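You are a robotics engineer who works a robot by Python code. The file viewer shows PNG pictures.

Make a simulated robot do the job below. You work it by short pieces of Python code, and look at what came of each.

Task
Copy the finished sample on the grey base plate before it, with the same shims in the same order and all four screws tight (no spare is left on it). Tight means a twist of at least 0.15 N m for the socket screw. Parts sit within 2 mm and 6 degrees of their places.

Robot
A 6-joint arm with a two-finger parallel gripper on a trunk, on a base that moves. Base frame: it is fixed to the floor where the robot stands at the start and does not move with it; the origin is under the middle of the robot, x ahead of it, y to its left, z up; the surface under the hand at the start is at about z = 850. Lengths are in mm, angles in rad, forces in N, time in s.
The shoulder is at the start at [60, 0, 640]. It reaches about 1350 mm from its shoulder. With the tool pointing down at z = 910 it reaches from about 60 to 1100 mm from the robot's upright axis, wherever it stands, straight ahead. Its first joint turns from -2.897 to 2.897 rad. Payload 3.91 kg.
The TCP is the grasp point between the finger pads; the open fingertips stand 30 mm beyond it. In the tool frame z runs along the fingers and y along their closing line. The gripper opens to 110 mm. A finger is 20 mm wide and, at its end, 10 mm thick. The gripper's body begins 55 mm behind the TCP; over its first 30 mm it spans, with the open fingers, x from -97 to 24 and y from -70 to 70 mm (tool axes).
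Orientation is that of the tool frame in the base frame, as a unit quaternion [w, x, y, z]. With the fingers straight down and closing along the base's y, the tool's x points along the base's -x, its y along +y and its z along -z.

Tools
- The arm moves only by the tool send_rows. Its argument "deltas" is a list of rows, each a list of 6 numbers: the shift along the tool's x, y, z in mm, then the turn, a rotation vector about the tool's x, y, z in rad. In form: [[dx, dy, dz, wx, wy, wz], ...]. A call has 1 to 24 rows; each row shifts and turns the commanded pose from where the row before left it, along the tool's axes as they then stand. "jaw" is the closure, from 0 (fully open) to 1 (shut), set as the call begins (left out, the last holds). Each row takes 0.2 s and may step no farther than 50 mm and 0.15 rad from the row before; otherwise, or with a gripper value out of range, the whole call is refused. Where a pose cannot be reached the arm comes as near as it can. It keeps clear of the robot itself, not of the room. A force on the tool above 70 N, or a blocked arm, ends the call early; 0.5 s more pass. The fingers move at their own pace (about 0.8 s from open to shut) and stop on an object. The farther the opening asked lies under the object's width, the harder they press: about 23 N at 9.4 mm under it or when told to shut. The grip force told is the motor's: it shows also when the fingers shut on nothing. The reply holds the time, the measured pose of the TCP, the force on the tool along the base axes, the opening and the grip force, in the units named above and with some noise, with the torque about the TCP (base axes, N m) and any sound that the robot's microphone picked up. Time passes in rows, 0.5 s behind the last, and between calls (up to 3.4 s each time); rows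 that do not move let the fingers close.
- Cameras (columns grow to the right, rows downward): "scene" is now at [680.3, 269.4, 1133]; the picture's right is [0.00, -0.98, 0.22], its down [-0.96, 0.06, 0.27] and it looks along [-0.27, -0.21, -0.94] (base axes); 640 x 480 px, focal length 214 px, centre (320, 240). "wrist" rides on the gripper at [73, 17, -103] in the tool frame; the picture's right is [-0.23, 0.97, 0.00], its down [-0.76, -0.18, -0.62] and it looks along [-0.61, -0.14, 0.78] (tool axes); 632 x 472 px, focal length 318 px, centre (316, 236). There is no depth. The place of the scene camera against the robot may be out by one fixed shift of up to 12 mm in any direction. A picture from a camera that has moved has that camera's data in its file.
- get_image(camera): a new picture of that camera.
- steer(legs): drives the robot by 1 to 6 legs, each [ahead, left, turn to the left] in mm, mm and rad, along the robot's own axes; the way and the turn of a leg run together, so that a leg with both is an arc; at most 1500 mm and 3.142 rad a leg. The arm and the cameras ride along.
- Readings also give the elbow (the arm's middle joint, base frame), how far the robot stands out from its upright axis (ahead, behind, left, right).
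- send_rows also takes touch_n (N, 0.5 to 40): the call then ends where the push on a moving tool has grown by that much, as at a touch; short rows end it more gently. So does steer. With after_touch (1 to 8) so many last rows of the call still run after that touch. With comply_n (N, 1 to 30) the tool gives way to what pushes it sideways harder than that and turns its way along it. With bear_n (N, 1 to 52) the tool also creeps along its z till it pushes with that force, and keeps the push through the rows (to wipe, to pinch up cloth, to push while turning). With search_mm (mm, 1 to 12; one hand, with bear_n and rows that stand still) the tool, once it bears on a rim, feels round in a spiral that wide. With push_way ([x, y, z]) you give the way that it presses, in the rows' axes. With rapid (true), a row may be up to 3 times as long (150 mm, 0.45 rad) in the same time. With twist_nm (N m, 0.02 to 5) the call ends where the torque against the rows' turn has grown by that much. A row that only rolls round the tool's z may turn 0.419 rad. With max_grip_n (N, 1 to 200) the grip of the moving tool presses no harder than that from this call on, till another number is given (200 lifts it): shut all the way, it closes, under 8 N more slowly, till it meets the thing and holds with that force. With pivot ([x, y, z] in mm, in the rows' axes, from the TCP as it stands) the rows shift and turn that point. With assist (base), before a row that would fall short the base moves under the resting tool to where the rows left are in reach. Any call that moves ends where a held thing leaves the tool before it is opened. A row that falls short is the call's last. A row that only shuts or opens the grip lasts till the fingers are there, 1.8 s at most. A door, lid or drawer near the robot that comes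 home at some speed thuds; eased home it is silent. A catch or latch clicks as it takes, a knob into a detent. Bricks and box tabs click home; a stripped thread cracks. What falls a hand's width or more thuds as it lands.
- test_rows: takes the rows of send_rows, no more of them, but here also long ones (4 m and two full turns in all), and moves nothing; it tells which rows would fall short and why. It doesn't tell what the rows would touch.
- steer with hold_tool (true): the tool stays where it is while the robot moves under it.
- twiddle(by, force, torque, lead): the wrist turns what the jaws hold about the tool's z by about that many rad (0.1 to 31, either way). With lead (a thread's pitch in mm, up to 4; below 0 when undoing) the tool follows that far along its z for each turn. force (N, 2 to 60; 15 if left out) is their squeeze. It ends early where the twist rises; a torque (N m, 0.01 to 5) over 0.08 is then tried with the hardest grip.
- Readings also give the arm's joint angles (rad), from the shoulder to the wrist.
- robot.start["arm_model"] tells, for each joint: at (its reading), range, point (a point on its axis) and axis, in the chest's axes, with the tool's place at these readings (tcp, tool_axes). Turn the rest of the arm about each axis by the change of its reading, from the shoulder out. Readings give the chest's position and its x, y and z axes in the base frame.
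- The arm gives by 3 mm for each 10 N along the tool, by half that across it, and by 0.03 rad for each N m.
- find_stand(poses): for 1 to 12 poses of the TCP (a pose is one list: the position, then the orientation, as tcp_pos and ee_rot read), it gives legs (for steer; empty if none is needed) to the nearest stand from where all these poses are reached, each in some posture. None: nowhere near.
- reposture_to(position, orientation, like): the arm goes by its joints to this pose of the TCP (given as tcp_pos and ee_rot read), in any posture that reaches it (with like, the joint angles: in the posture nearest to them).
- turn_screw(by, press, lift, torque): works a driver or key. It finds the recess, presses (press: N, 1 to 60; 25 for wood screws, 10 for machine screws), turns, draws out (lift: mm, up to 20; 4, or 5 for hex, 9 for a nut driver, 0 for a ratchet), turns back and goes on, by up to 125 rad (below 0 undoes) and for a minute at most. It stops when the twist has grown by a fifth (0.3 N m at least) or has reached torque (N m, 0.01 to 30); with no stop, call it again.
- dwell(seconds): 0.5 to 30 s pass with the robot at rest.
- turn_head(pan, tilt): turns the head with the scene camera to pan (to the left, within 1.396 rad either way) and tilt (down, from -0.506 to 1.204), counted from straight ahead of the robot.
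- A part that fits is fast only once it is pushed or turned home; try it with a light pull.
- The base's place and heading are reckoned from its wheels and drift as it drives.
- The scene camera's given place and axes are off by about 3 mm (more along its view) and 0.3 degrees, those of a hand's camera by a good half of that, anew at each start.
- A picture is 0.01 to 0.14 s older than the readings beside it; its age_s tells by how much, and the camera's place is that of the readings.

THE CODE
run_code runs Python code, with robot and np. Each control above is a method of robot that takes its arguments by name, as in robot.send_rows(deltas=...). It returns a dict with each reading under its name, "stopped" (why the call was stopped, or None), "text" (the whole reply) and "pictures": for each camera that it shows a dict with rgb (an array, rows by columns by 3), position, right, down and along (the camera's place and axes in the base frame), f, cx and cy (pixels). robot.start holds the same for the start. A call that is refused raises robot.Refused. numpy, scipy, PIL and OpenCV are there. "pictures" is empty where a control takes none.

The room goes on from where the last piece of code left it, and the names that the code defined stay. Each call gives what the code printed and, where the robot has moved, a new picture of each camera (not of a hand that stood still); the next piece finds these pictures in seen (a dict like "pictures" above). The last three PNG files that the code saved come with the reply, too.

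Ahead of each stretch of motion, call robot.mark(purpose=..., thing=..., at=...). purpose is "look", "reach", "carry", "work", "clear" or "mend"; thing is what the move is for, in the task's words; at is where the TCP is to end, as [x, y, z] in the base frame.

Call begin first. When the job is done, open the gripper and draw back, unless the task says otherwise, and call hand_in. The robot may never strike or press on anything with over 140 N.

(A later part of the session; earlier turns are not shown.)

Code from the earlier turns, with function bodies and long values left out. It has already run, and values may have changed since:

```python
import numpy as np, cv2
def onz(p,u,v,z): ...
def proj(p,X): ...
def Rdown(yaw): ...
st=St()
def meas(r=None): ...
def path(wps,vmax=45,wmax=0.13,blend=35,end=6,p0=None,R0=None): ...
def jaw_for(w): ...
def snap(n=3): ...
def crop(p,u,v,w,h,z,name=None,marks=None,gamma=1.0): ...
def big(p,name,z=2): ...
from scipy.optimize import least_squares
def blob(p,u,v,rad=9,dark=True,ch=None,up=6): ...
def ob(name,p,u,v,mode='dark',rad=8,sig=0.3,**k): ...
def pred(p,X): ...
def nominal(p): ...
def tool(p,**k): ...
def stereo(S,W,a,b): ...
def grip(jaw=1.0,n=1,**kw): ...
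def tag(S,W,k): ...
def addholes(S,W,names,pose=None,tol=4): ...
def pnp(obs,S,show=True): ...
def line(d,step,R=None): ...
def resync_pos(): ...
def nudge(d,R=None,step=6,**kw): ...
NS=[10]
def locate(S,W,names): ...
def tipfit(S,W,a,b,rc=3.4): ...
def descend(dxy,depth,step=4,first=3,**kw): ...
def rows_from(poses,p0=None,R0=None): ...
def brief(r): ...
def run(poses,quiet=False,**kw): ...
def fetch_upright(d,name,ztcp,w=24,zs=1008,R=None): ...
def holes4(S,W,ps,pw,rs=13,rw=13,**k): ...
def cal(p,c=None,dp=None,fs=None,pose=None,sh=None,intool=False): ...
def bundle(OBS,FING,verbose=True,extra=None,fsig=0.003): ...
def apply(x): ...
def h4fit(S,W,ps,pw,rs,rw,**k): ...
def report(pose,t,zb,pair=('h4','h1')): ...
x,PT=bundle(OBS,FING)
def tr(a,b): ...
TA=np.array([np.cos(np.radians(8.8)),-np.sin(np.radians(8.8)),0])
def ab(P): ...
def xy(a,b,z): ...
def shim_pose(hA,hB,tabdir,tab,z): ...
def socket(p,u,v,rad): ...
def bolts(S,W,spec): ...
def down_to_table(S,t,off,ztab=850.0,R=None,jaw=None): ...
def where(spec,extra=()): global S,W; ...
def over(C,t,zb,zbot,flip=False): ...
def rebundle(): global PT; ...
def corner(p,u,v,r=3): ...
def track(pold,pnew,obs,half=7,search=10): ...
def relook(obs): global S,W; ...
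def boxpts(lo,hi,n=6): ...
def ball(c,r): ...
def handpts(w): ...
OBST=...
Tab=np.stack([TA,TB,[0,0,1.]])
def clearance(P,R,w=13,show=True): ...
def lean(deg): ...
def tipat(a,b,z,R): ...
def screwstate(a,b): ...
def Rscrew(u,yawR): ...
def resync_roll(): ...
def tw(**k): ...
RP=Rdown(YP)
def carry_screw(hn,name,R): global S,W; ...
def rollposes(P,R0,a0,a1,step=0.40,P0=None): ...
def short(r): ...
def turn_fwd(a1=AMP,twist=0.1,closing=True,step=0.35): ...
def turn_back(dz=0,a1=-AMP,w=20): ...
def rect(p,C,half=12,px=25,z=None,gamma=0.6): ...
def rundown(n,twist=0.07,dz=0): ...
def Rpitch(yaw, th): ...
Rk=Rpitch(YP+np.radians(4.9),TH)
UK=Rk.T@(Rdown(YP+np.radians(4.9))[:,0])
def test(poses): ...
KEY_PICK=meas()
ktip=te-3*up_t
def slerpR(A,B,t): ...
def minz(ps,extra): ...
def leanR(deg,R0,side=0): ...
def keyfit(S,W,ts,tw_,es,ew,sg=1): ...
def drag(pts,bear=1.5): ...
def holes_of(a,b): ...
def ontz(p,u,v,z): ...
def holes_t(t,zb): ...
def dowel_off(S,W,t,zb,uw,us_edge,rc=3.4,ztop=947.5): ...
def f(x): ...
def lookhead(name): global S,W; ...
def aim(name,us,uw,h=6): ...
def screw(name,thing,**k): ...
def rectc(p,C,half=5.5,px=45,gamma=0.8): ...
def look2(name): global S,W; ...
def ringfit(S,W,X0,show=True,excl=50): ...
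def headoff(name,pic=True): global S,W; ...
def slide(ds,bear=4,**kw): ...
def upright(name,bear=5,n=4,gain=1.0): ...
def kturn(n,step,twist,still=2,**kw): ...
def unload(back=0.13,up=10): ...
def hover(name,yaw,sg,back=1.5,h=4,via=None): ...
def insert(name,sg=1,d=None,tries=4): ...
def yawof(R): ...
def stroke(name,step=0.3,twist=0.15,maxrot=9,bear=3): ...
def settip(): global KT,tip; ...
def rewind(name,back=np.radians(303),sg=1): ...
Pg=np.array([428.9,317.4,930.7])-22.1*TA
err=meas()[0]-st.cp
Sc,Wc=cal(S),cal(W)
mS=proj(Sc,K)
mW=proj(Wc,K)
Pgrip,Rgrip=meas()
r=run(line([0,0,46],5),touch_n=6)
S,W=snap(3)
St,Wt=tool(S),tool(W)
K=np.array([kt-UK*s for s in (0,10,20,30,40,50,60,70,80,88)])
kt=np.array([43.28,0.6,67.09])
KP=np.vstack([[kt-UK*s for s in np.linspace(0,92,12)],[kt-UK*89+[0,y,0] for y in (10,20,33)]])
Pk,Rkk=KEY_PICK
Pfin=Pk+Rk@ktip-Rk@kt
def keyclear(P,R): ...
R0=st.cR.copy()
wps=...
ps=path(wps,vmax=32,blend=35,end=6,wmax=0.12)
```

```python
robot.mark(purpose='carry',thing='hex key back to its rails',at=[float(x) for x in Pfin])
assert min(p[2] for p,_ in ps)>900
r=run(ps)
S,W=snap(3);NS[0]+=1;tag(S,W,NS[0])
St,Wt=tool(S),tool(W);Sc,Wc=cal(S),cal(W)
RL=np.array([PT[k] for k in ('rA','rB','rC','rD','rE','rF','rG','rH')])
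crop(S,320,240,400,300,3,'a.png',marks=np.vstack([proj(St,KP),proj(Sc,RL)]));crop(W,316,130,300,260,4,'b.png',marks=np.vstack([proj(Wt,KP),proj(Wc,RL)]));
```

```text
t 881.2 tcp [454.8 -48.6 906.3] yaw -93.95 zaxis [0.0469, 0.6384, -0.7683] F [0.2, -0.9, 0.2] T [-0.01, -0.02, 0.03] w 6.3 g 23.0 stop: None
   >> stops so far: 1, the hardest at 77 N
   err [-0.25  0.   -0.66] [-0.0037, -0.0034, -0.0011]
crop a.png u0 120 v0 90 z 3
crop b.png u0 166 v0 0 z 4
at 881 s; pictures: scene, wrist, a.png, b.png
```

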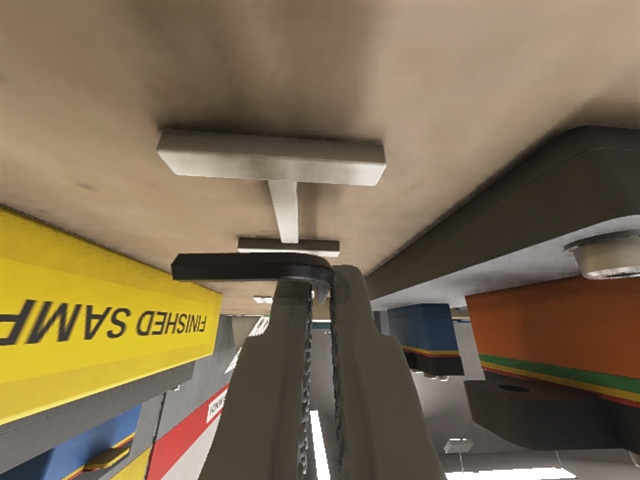

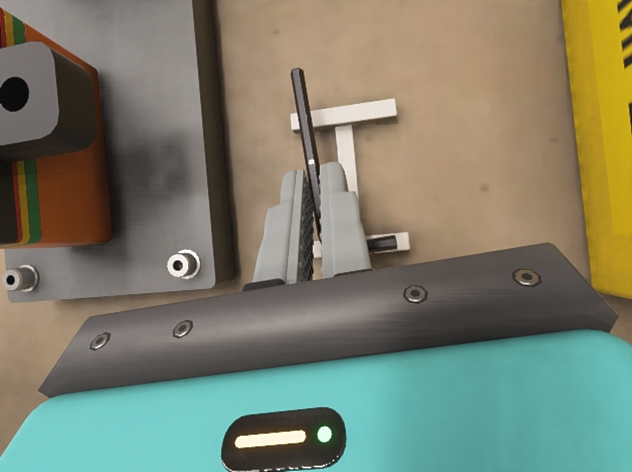

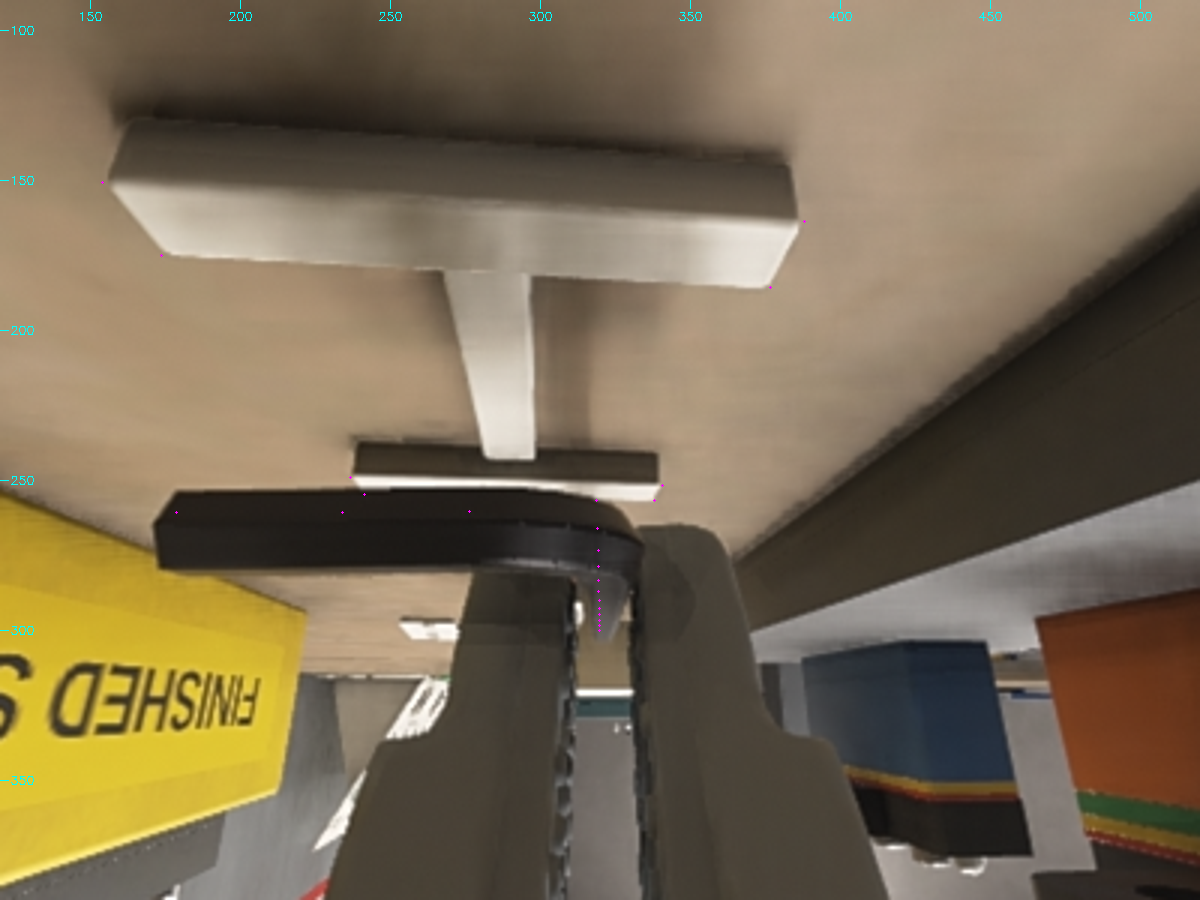

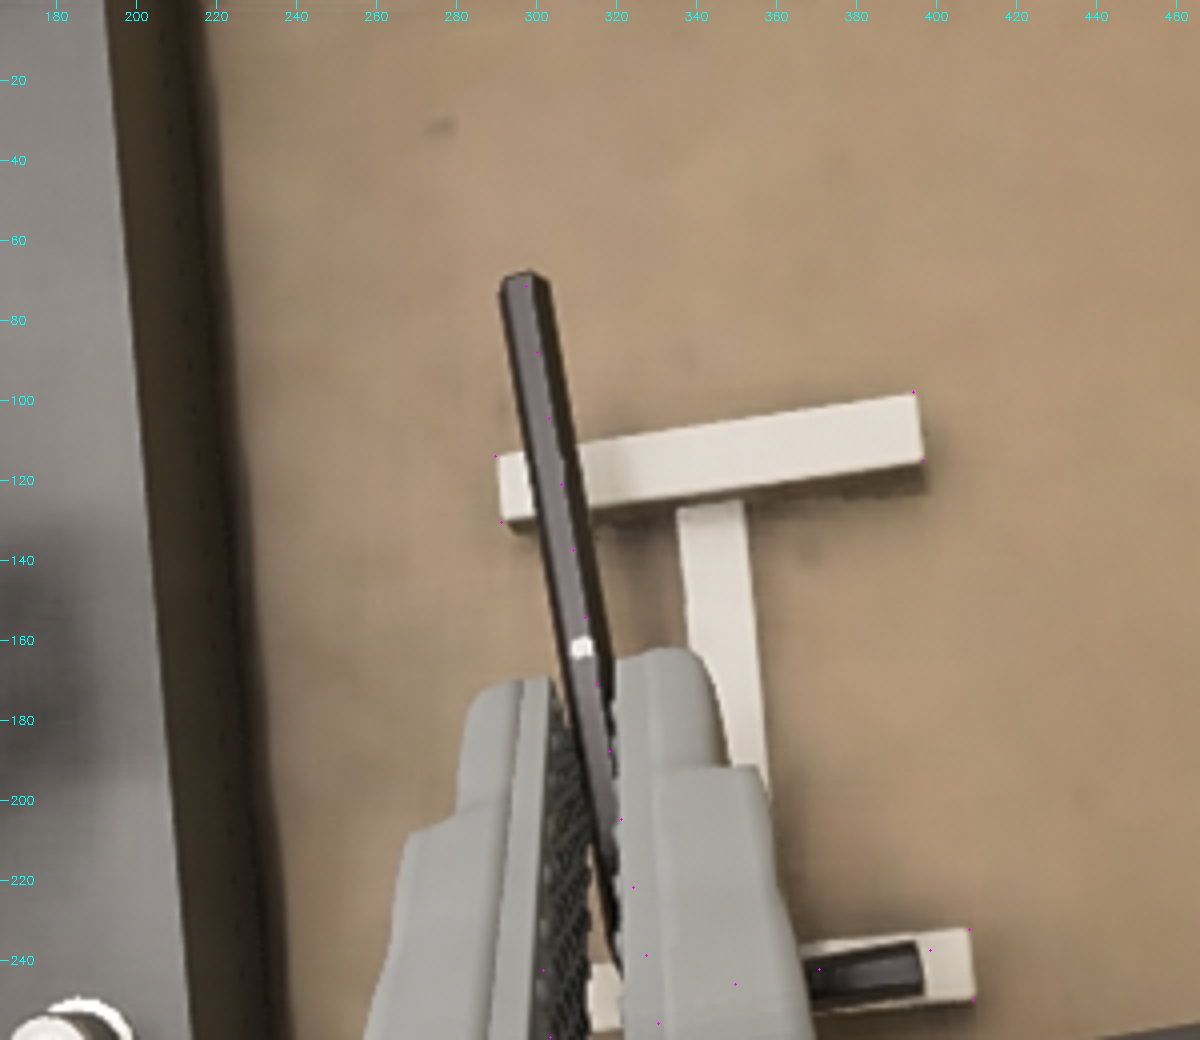

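```python
P,R=meas();print(P+KP[[0,11,14]]@R.T)
r=run([(st.cp+[0.5,-1.2,-z],st.cR) for z in (5,10,14,17,19,20.5,21.5,22.5,23.5)],touch_n=1.8)
P,R=meas();print(P+KP[[0,11,14]]@R.T)
S,W=snap(3);NS[0]+=1;tag(S,W,NS[0])
crop(S,320,250,400,200,3,'a.png');crop(W,316,130,300,260,4,'b.png');
```

```text
[[460.74  27.37 882.46]
 [454.39 -64.41 882.78]
 [487.52 -63.7  882.89]]
t 883.7 tcp [456.4 -51.  886.4] yaw -93.95 zaxis [0.0469, 0.6384, -0.7683] F [0.8, 0.0, 0.9] T [0.02, 0.03, -0.02] w 6.3 g 23.7 stop: stopped in row 9: the force on the tool changed by as much as was asked; the commanded pose now lies on the row's line, as far along as the tool got
   >> stops so far: 1, the hardest at 77 N
   err [0. 0. 0.] [-0.0037, -0.0034, -0.0011]
[[462.34  24.97 862.56]
 [455.99 -66.81 862.88]
 [489.12 -66.1  862.99]]
crop a.png u0 120 v0 150 z 3
crop b.png u0 166 v0 0 z 4
at 884 s; pictures: scene, wrist, a.png, b.png
```

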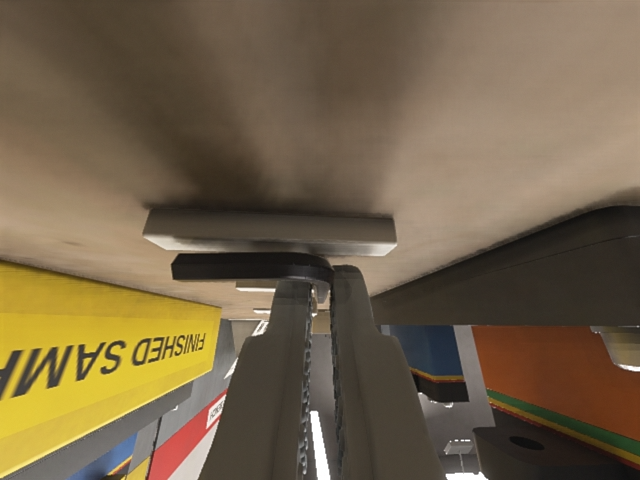

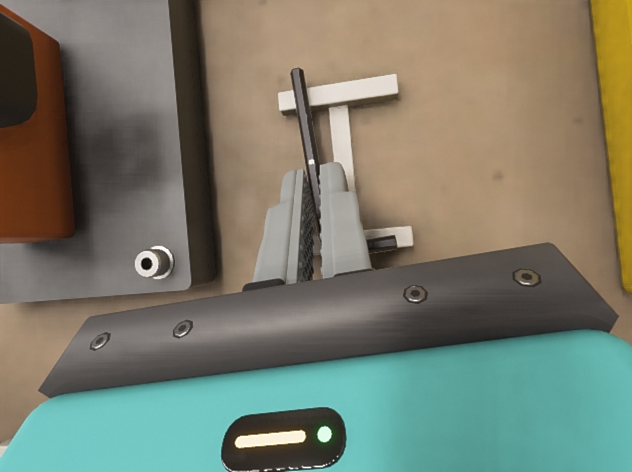

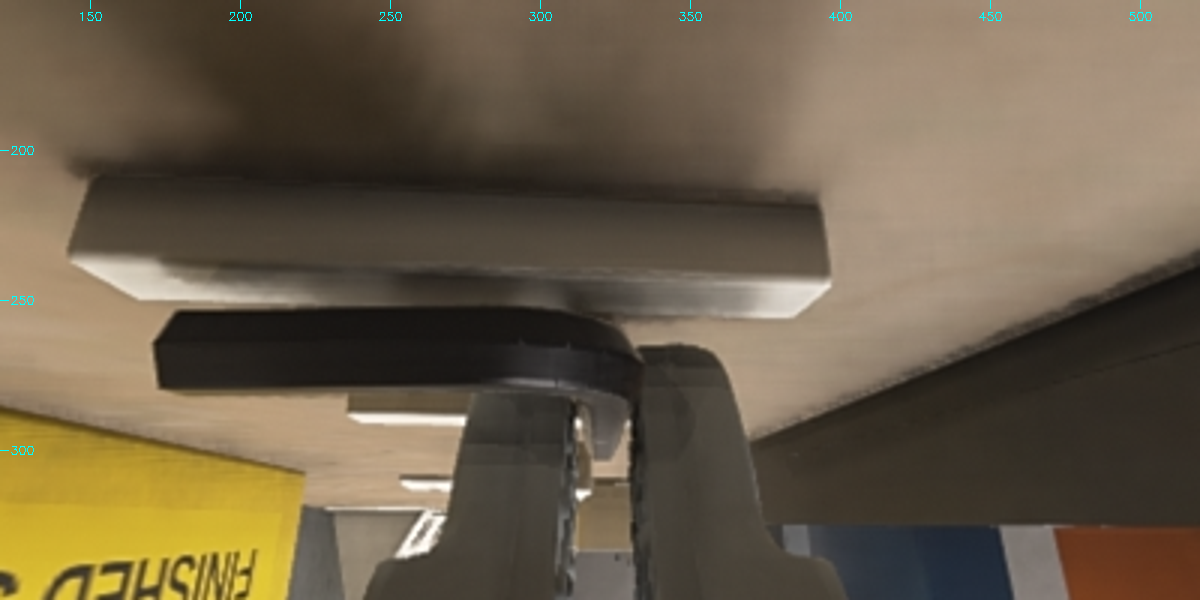

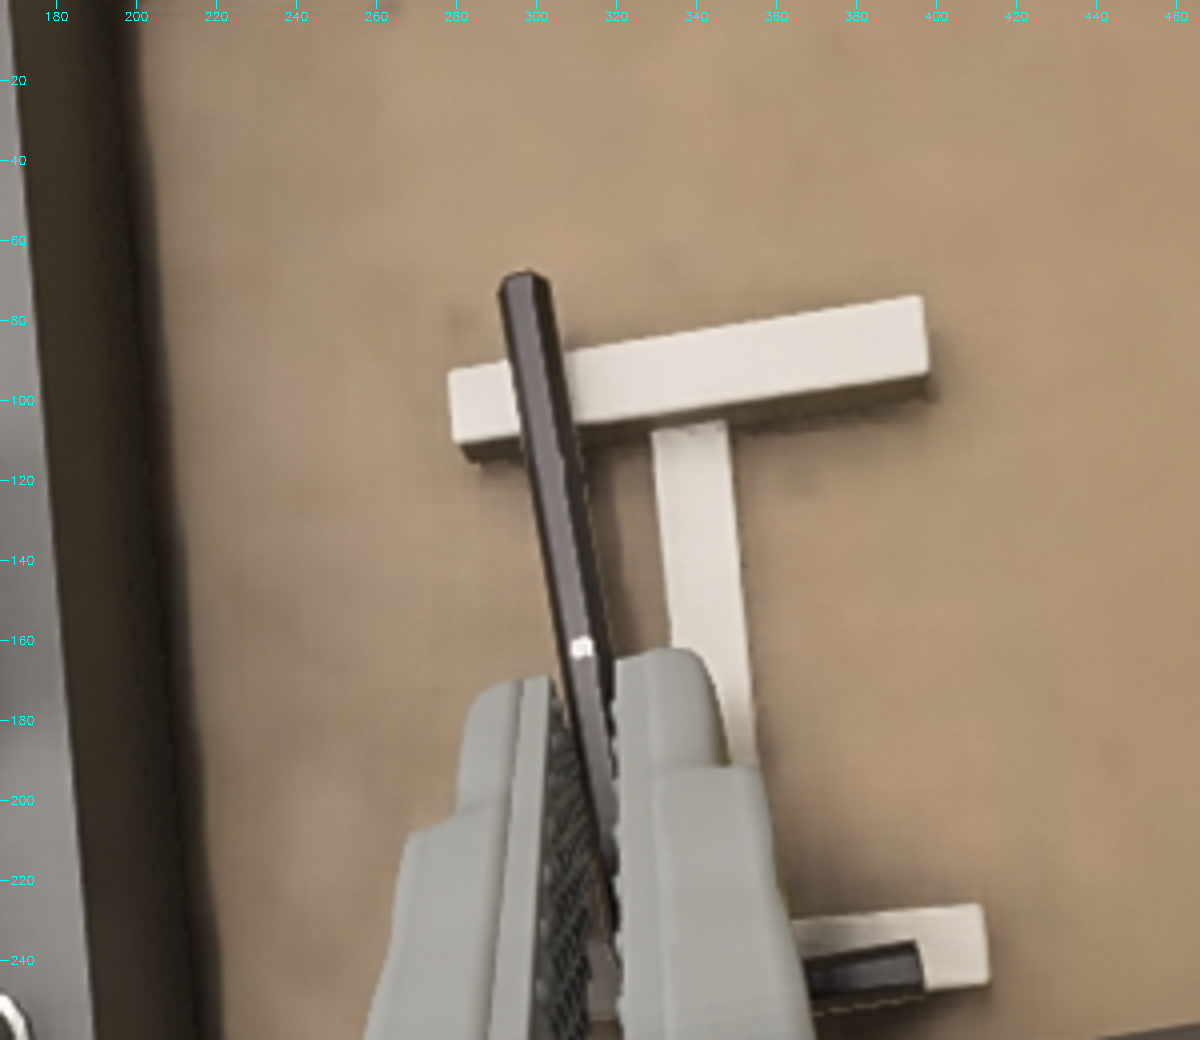

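```python
r=run([(st.cp+[0,2.2,-0.6],st.cR),(st.cp+[0,2.5,-1.6],st.cR),(st.cp+[0,2.5,-2.5],st.cR)],touch_n=3)
P,R=meas();print(P+KP[[0,11,14]]@R.T)
S,W=snap(3);NS[0]+=1;tag(S,W,NS[0])
crop(S,320,250,400,200,3,'a.png');crop(W,316,130,300,260,4,'b.png');
```

```text
t 885.2 tcp [456.3 -48.2 883.1] yaw -94.01 zaxis [0.0496, 0.6403, -0.7665] F [-0.1, 0.3, 0.2] T [0.07, 0.01, 0.0] w 6.3 g 22.8 stop: stopped in row 3: the force on the tool changed by as much as was asked; the commanded pose now lies on the row's line, as far along as the tool got
   >> stops so far: 1, the hardest at 77 N
   err [0. 0. 0.] [-0.0012, -0.0061, -0.0021]
[[462.37  27.82 859.47]
 [455.94 -63.95 859.54]
 [489.07 -63.27 859.74]]
crop a.png u0 120 v0 150 z 3
crop b.png u0 166 v0 0 z 4
at 885 s; pictures: scene, wrist, a.png, b.png
```

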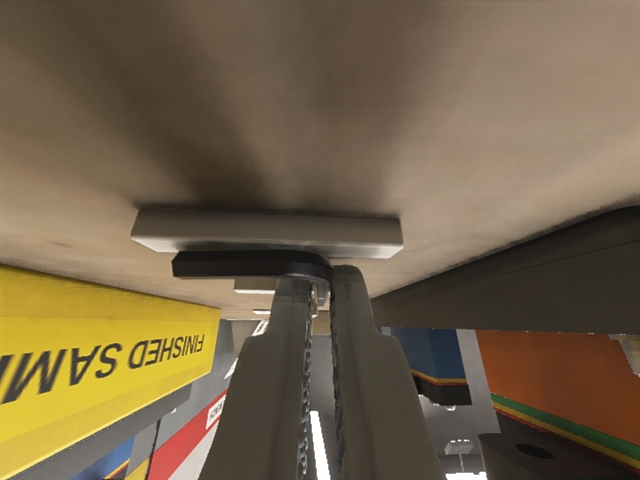

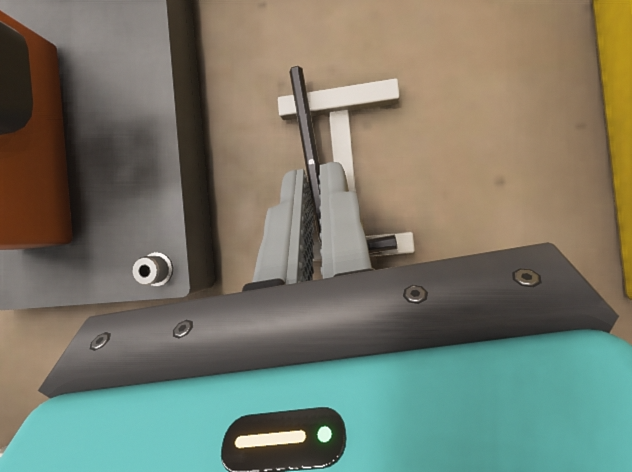

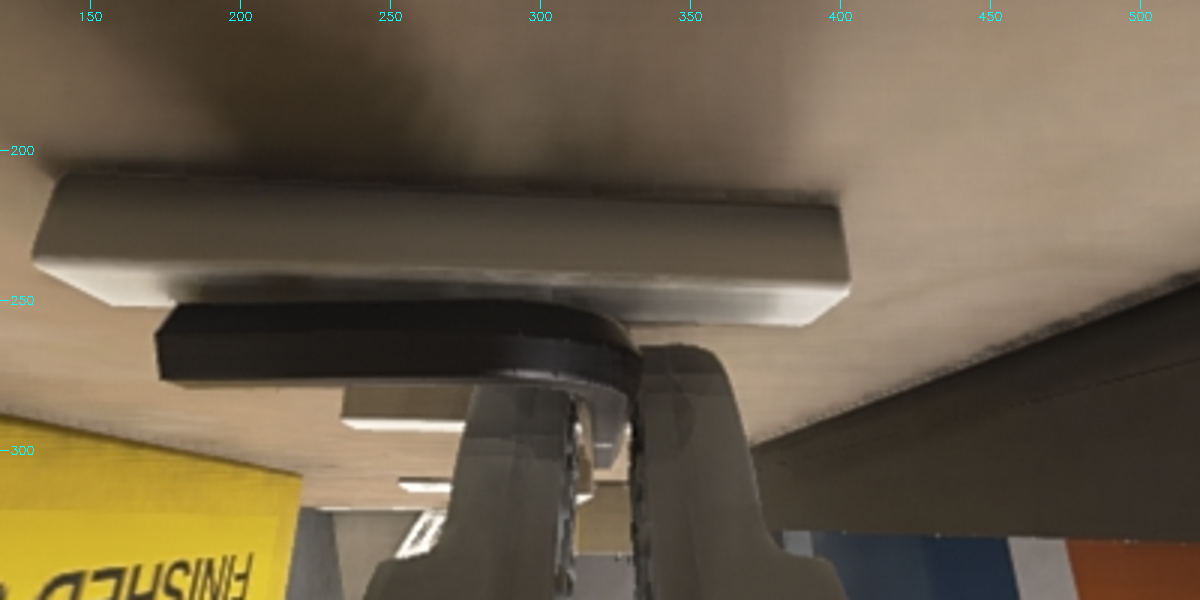

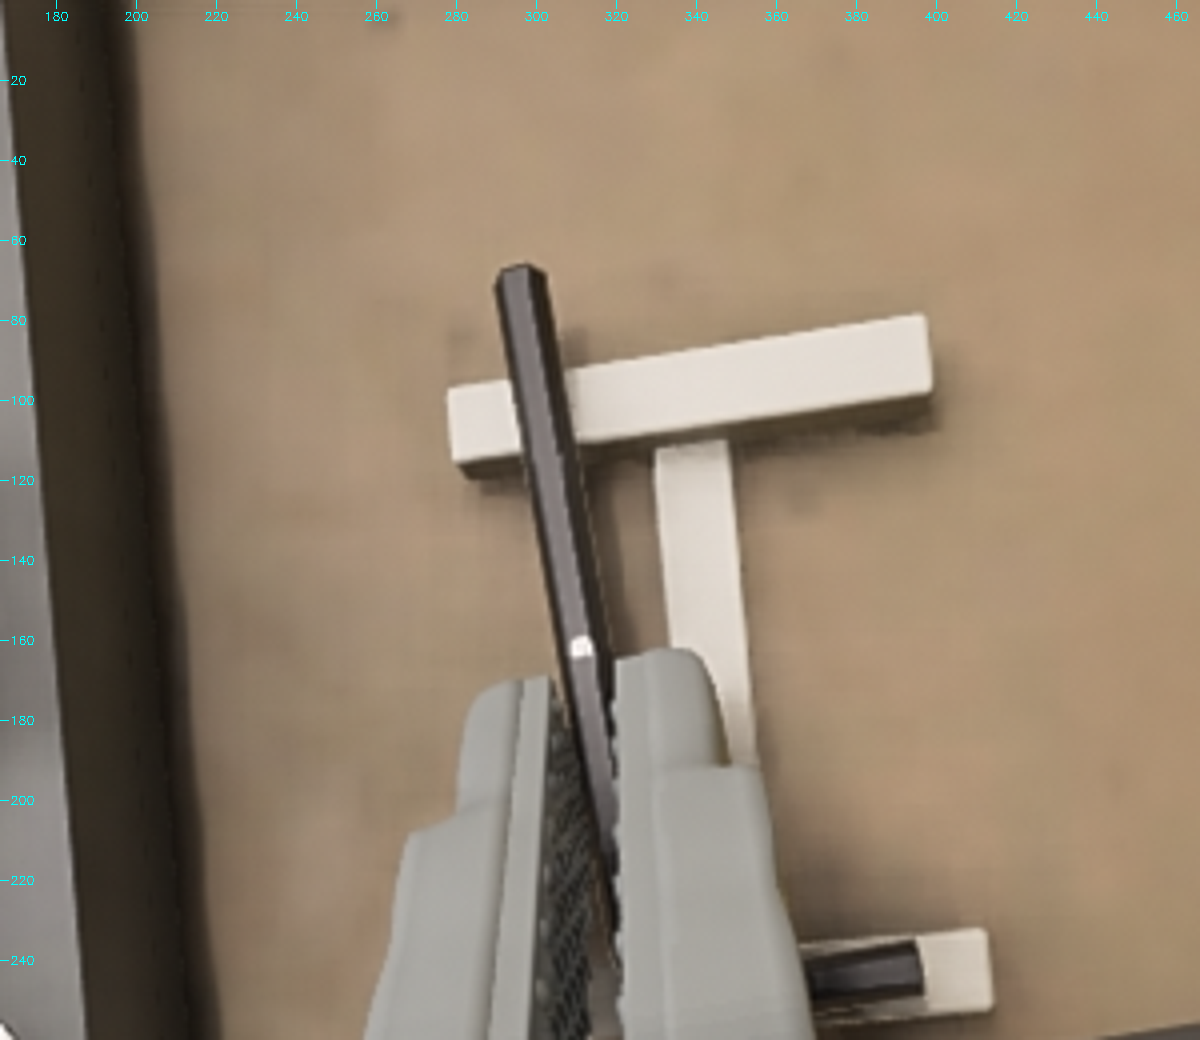

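```python
P0,R0=st.cp.copy(),st.cR.copy()
robot.mark(purpose='clear',thing='hex key on its rails',at=[float(x) for x in P0+[0,-4,30]])
r=grip(jaw_for(20),2)
r=run([(P0+[0,-1,8],R0),(P0+[0,-2,22],R0)],quiet=True)
Pg=np.r_[PT['gold'][:2],934.0]
robot.mark(purpose='reach',thing='gold pin in the small holder',at=[float(x) for x in Pg])
wps=[(np.array([465.,-20,950]),slerpR(R0,RP,0.3)),(Pg+[-3,-20,22],slerpR(R0,RP,0.92)),(Pg,RP)]
ps=path(wps,vmax=42,blend=30,end=6,wmax=0.13)
print([clearance(p,R,w=36,show=False) for p,R in ps]);assert min(p[2] for p,_ in ps)>900
r=run(ps,jaw=jaw_for(36))
S,W=snap(3);NS[0]+=1;tag(S,W,NS[0])
Sc,Wc=cal(S),cal(W)
K=np.array([PT['gold'],PT['grey']])
mS=proj(Sc,K);mW=proj(Wc,K);print(mS,mW)
crop(S,320,280,160,160,7,'a.png',marks=mS);crop(W,316,100,180,200,6,'b.png',marks=mW);
```

```text
t 885.9 tcp [456.1 -48.5 883.1] yaw -93.85 zaxis [0.0452, 0.6399, -0.7671] F [-0.1, 0.4, 0.2] T [0.01, -0.02, 0.01] w 19.8 g 0.0 stop: None
   >> mean force: [-0.09, 0.01, 0.48]
   >> stops so far: 1, the hardest at 77 N
   err [-0.2 -0.3  0. ] [-0.0019, -0.0026, 0.0006]
[(('fingers', 'base'), 38.1), (('fingers', 'myOarm'), 41.8), (('fingers', 'myOarm'), 43.5), (('fingers', 'myOarm'), 45.1), (('fingers', 'pins'), 36.6), (('fingers', 'pins'), 15.6), (('fingers', 'pins'), 7.2), (('fingers', 'pins'), 0.0), (('fingers', 'pins'), 0.0)]
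t 889.2 tcp [487.4 124.8 935. ] yaw -98.92 zaxis [-0.0017, -0.0041, -1.0] F [0.2, 0.0, 0.2] T [0.0, 0.0, 0.02] w 36.2 g 0.2 stop: None
   >> stops so far: 1, the hardest at 77 N
   err [-3.43  0.83  1.  ] [-0.0041, 0.0017, -0.0023]
[[312.81 263.64]
 [314.27 377.6 ]] [[323.   168.  ]
 [294.33  76.54]]
crop a.png u0 240 v0 200 z 7
crop b.png u0 226 v0 0 z 6
at 889 s; pictures: scene, wrist, a.png, b.png
```

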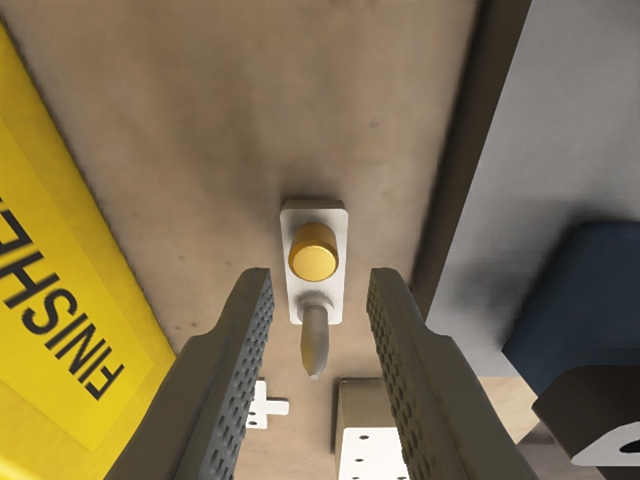

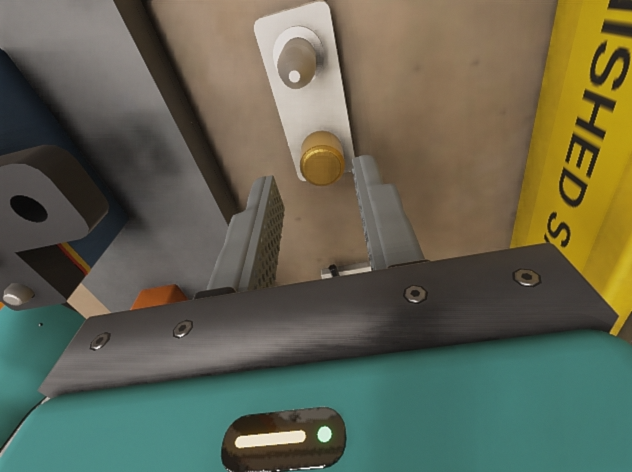

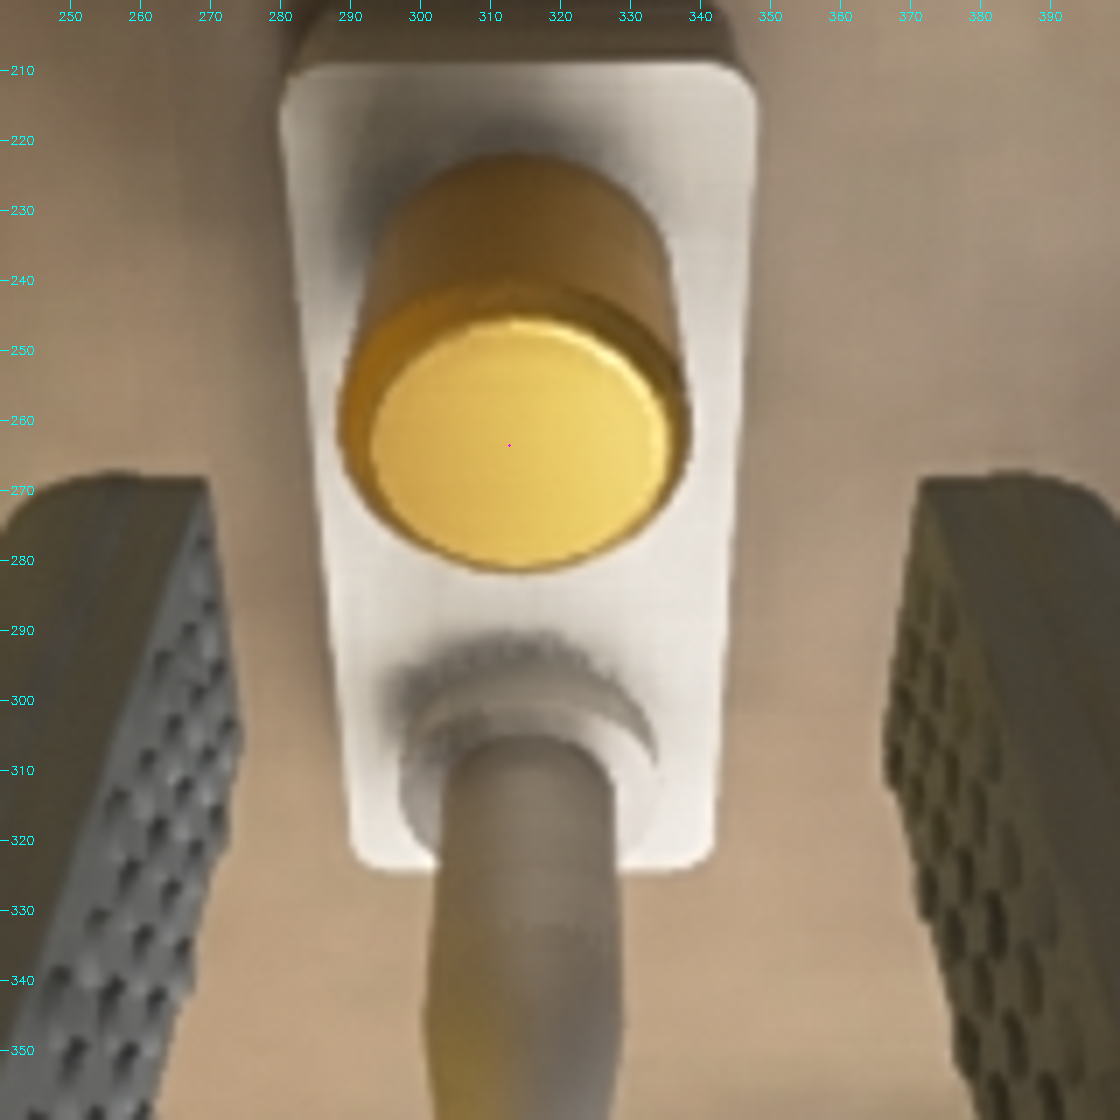

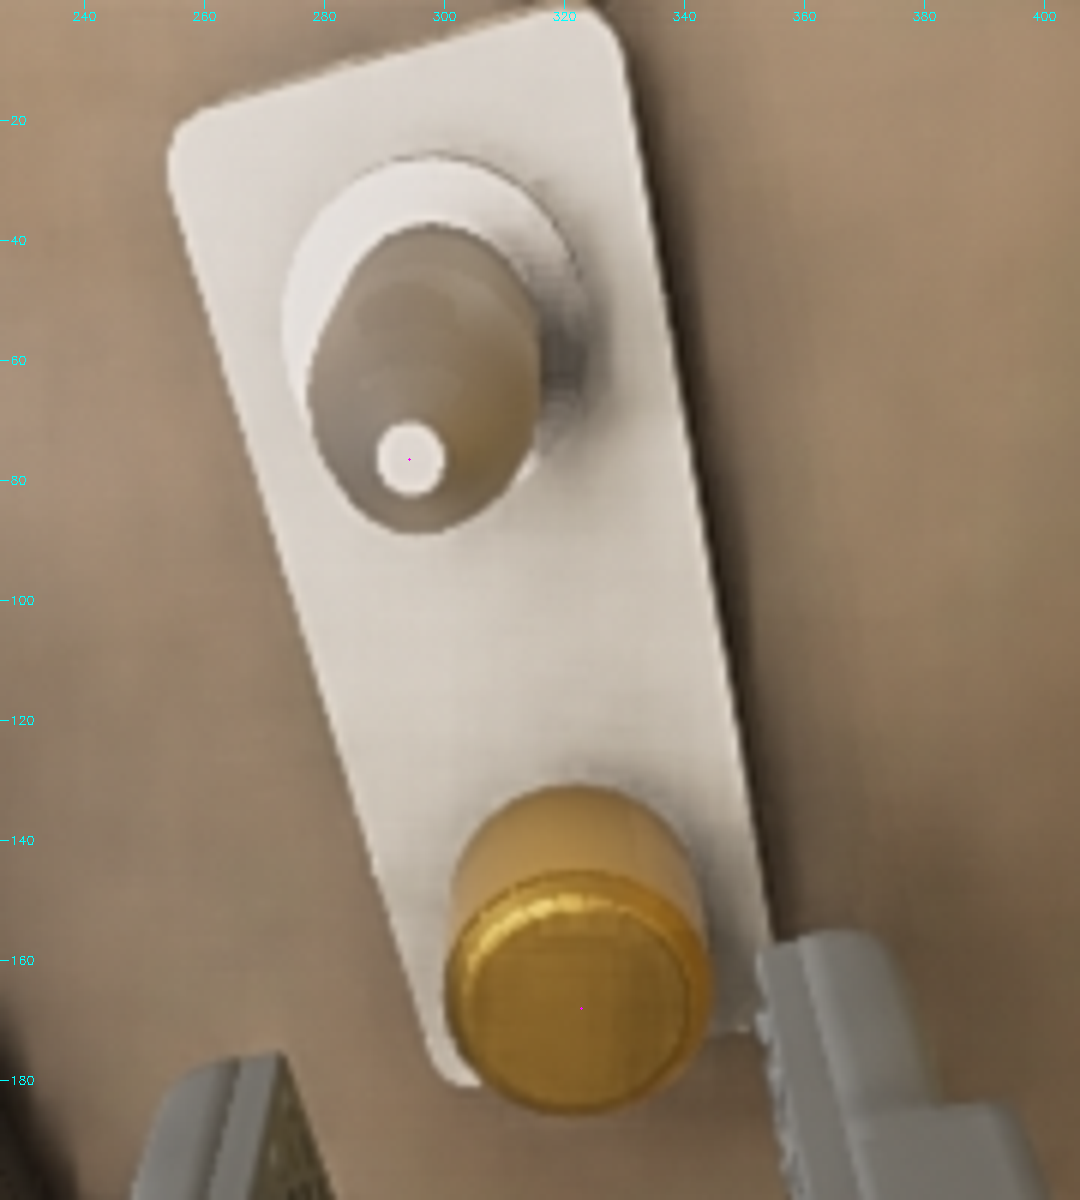

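```python
ang=np.radians(np.arange(0,360,10));U=np.c_[np.cos(ang),np.sin(ang),0*ang]
def circfit(obs,X0,r0):
    # obs: list of (pic, pts); fits a level circle
    dense=np.radians(np.arange(0,360,0.5));D=np.c_[np.cos(dense),np.sin(dense),0*dense]
    def f(x):
        out=[]
        for p,pts in obs:
            for q in pts:
                X=onz(p,q[0],q[1],x[2]);out.append(np.linalg.norm(X[:2]-x[:2])-x[3])
        return out
    so=least_squares(f,[*X0,r0]);print('circle',so.x,'rms %.2f'%np.sqrt(np.mean(so.fun**2)));return so.x
c=circfit([(Sc,[(292.8,263.5),(335.8,263.5),(314.2,245.3),(314.2,281.2),(299,251),(329.5,251)]),(Wc,[(302.8,166),(341.3,166),(321.7,149.3),(321.7,185)])],PT['gold'],10)
G=c[:3].copy()
mk=lambda p:np.vstack([proj(p,G+c[3]*U),proj(p,G+[0,0,-1.7]+11.2*U),proj(p,G+[0,0,-21]+11.2*U),proj(p,PT['grey']+[0,0,-40]+11.2*U),proj(p,PT['grey']+[0,0,-44]+11.2*U),proj(p,PT['grey']+[0,0,-40]+7.2*U),proj(p,PT['grey']+[0,0,-16]+7.2*U)])
crop(S,320,295,140,180,6,'a.png',marks=mk(Sc));crop(W,316,100,180,200,6,'b.png',marks=mk(Wc));
```

```text
circle [490.28 124.36 888.65   9.98] rms 0.18
crop a.png u0 250 v0 205 z 6
crop b.png u0 226 v0 0 z 6
at 889 s; pictures: a.png, b.png
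```

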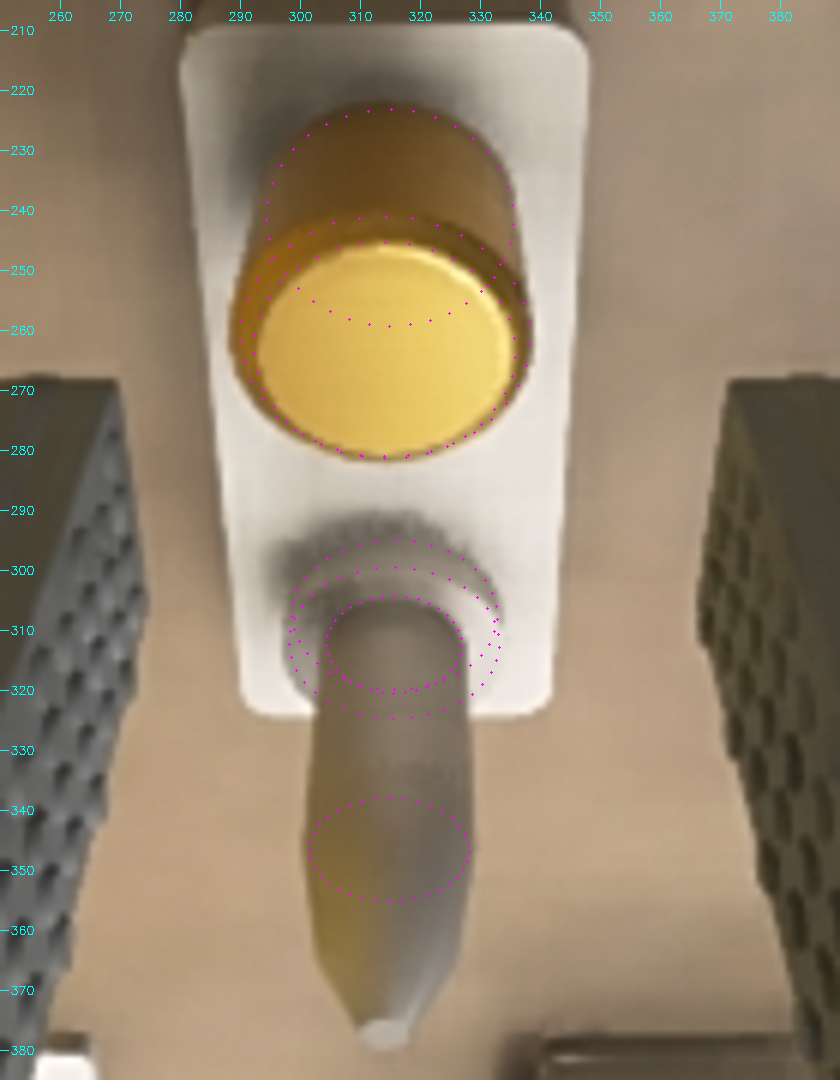

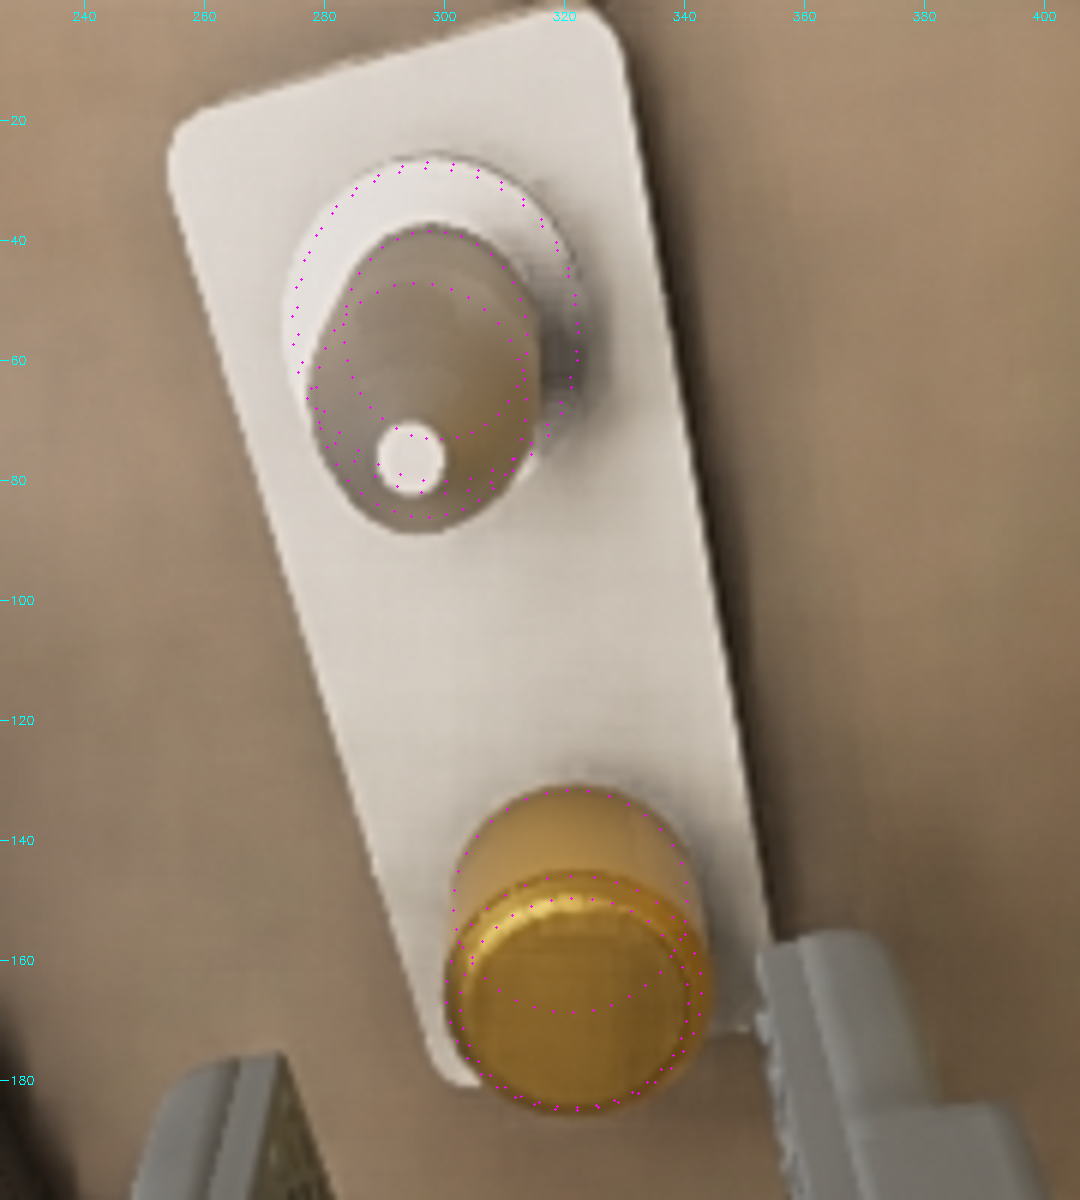

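```python
P,R=meas();dxy=G[:2]-P[:2];depth=P[2]-903.0;print(dxy,depth);assert 28<depth<35
robot.mark(purpose='reach',thing='gold pin',at=[float(G[0]),float(G[1]),903.0])
r=descend(dxy*0.85,depth,step=5,first=5,touch_n=5)
P,R=meas();print('pin in tool',R.T@(G-P))
```

```text
[ 2.88 -0.44] 32.0
t 891.0 tcp [493.  124.  902.9] yaw -98.92 zaxis [-0.0017, -0.0041, -1.0] F [-0.3, 0.1, 0.3] T [-0.01, -0.03, 0.0] w 36.2 g 0.1 stop: None
   >> stops so far: 1, the hardest at 77 N
   err [-0.28  0.4   0.9 ] [-0.0041, 0.0017, -0.0023]
pin in tool [-0.01 -2.73 14.25]
at 891 s; pictures: scene, wrist
```

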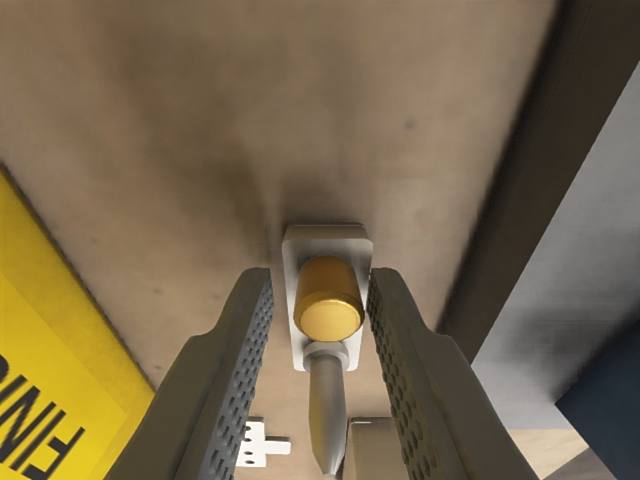

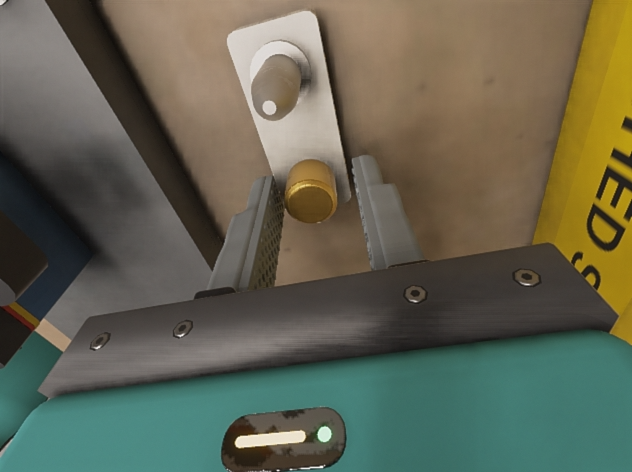

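```python
P,R=meas();d=np.r_[G[:2]-P[:2],0]
r=nudge(d,step=3)
P,R=meas();x=R.T@(G-P);print('pin in tool',x)
if abs(x[1])<1.3 and abs(x[0])<2:
    r=grip(1.0,3)
    P,R=meas();print('pin in tool',R.T@(G-P));Pgrip,Rgrip=P,R
```

```text
t 891.6 tcp [490.8 125.2 902.5] yaw -98.92 zaxis [-0.0002, -0.0028, -1.0] F [0.1, 1.2, 0.1] T [-0.01, 0.02, 0.0] w 36.2 g 0.1 stop: None
   >> stops so far: 1, the hardest at 77 N
   err [0.25 1.24 0.5 ] [-0.0028, 0.0002, -0.0023]
pin in tool [-0.87 -0.39 13.85]
t 892.5 tcp [490.7 125.6 902.4] yaw -98.92 zaxis [-0.0017, -0.0041, -1.0] F [0.3, -0.5, -0.9] T [-0.01, -0.02, 0.0] w 22.7 g 22.4 stop: None
   >> mean force: [-0.19, -0.17, 0.02]
   >> stops so far: 1, the hardest at 77 N
   err [0.15 1.64 0.4 ] [-0.0041, 0.0017, -0.0023]
pin in tool [-1.23 -0.21 13.75]
at 893 s; pictures: scene, wrist
```

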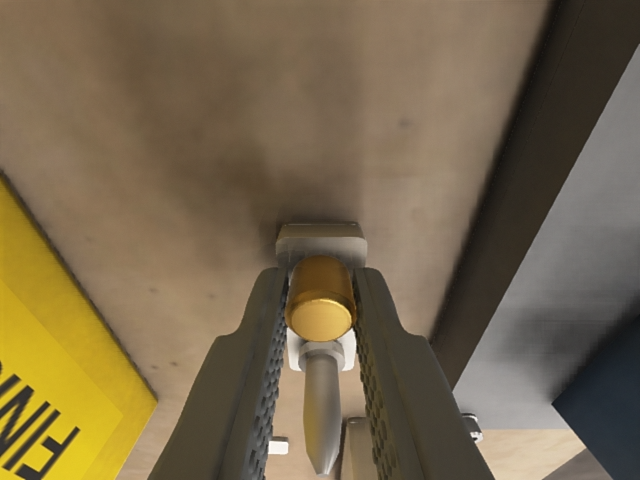

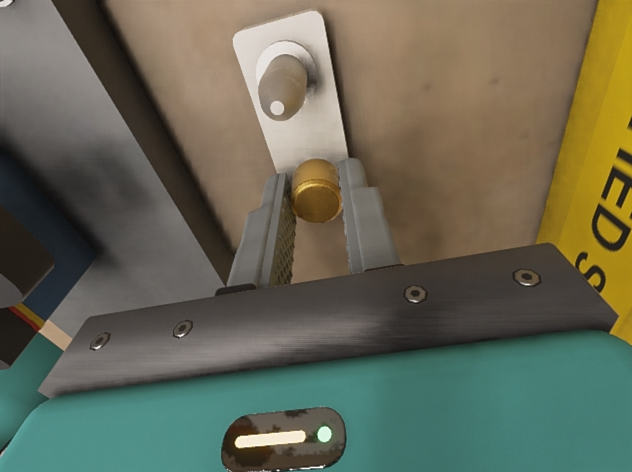

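```python
robot.mark(purpose='carry',thing='gold pin out of its holder',at=[float(x) for x in st.cp+[0,0,27]])
r=run(line([0,0,27],4.5),touch_n=8)
S,W=snap(3);NS[0]+=1;tag(S,W,NS[0])
gt=Rgrip.T@(G-Pgrip)
St,Wt=tool(S),tool(W)
mk=lambda p:np.vstack([proj(p,gt+10*U),proj(p,gt+[0,0,21.3]+11.6*U),proj(p,gt+[0,0,21.3+16]+6*U)])
crop(S,320,280,140,160,6,'a.png',marks=mk(St));crop(W,316,150,140,160,6,'b.png',marks=mk(Wt));
```

```text
t 894.2 tcp [488.5 126.1 927.3] yaw -98.92 zaxis [-0.0017, -0.0041, -1.0] F [0.2, -0.9, -1.3] T [-0.04, 0.0, 0.02] w 22.7 g 23.1 stop: None
   >> stops so far: 1, the hardest at 77 N
   err [-2.05  2.14 -1.7 ] [-0.0041, 0.0017, -0.0023]
crop a.png u0 250 v0 200 z 6
crop b.png u0 246 v0 70 z 6
at 894 s; pictures: scene, wrist, a.png, b.png
```

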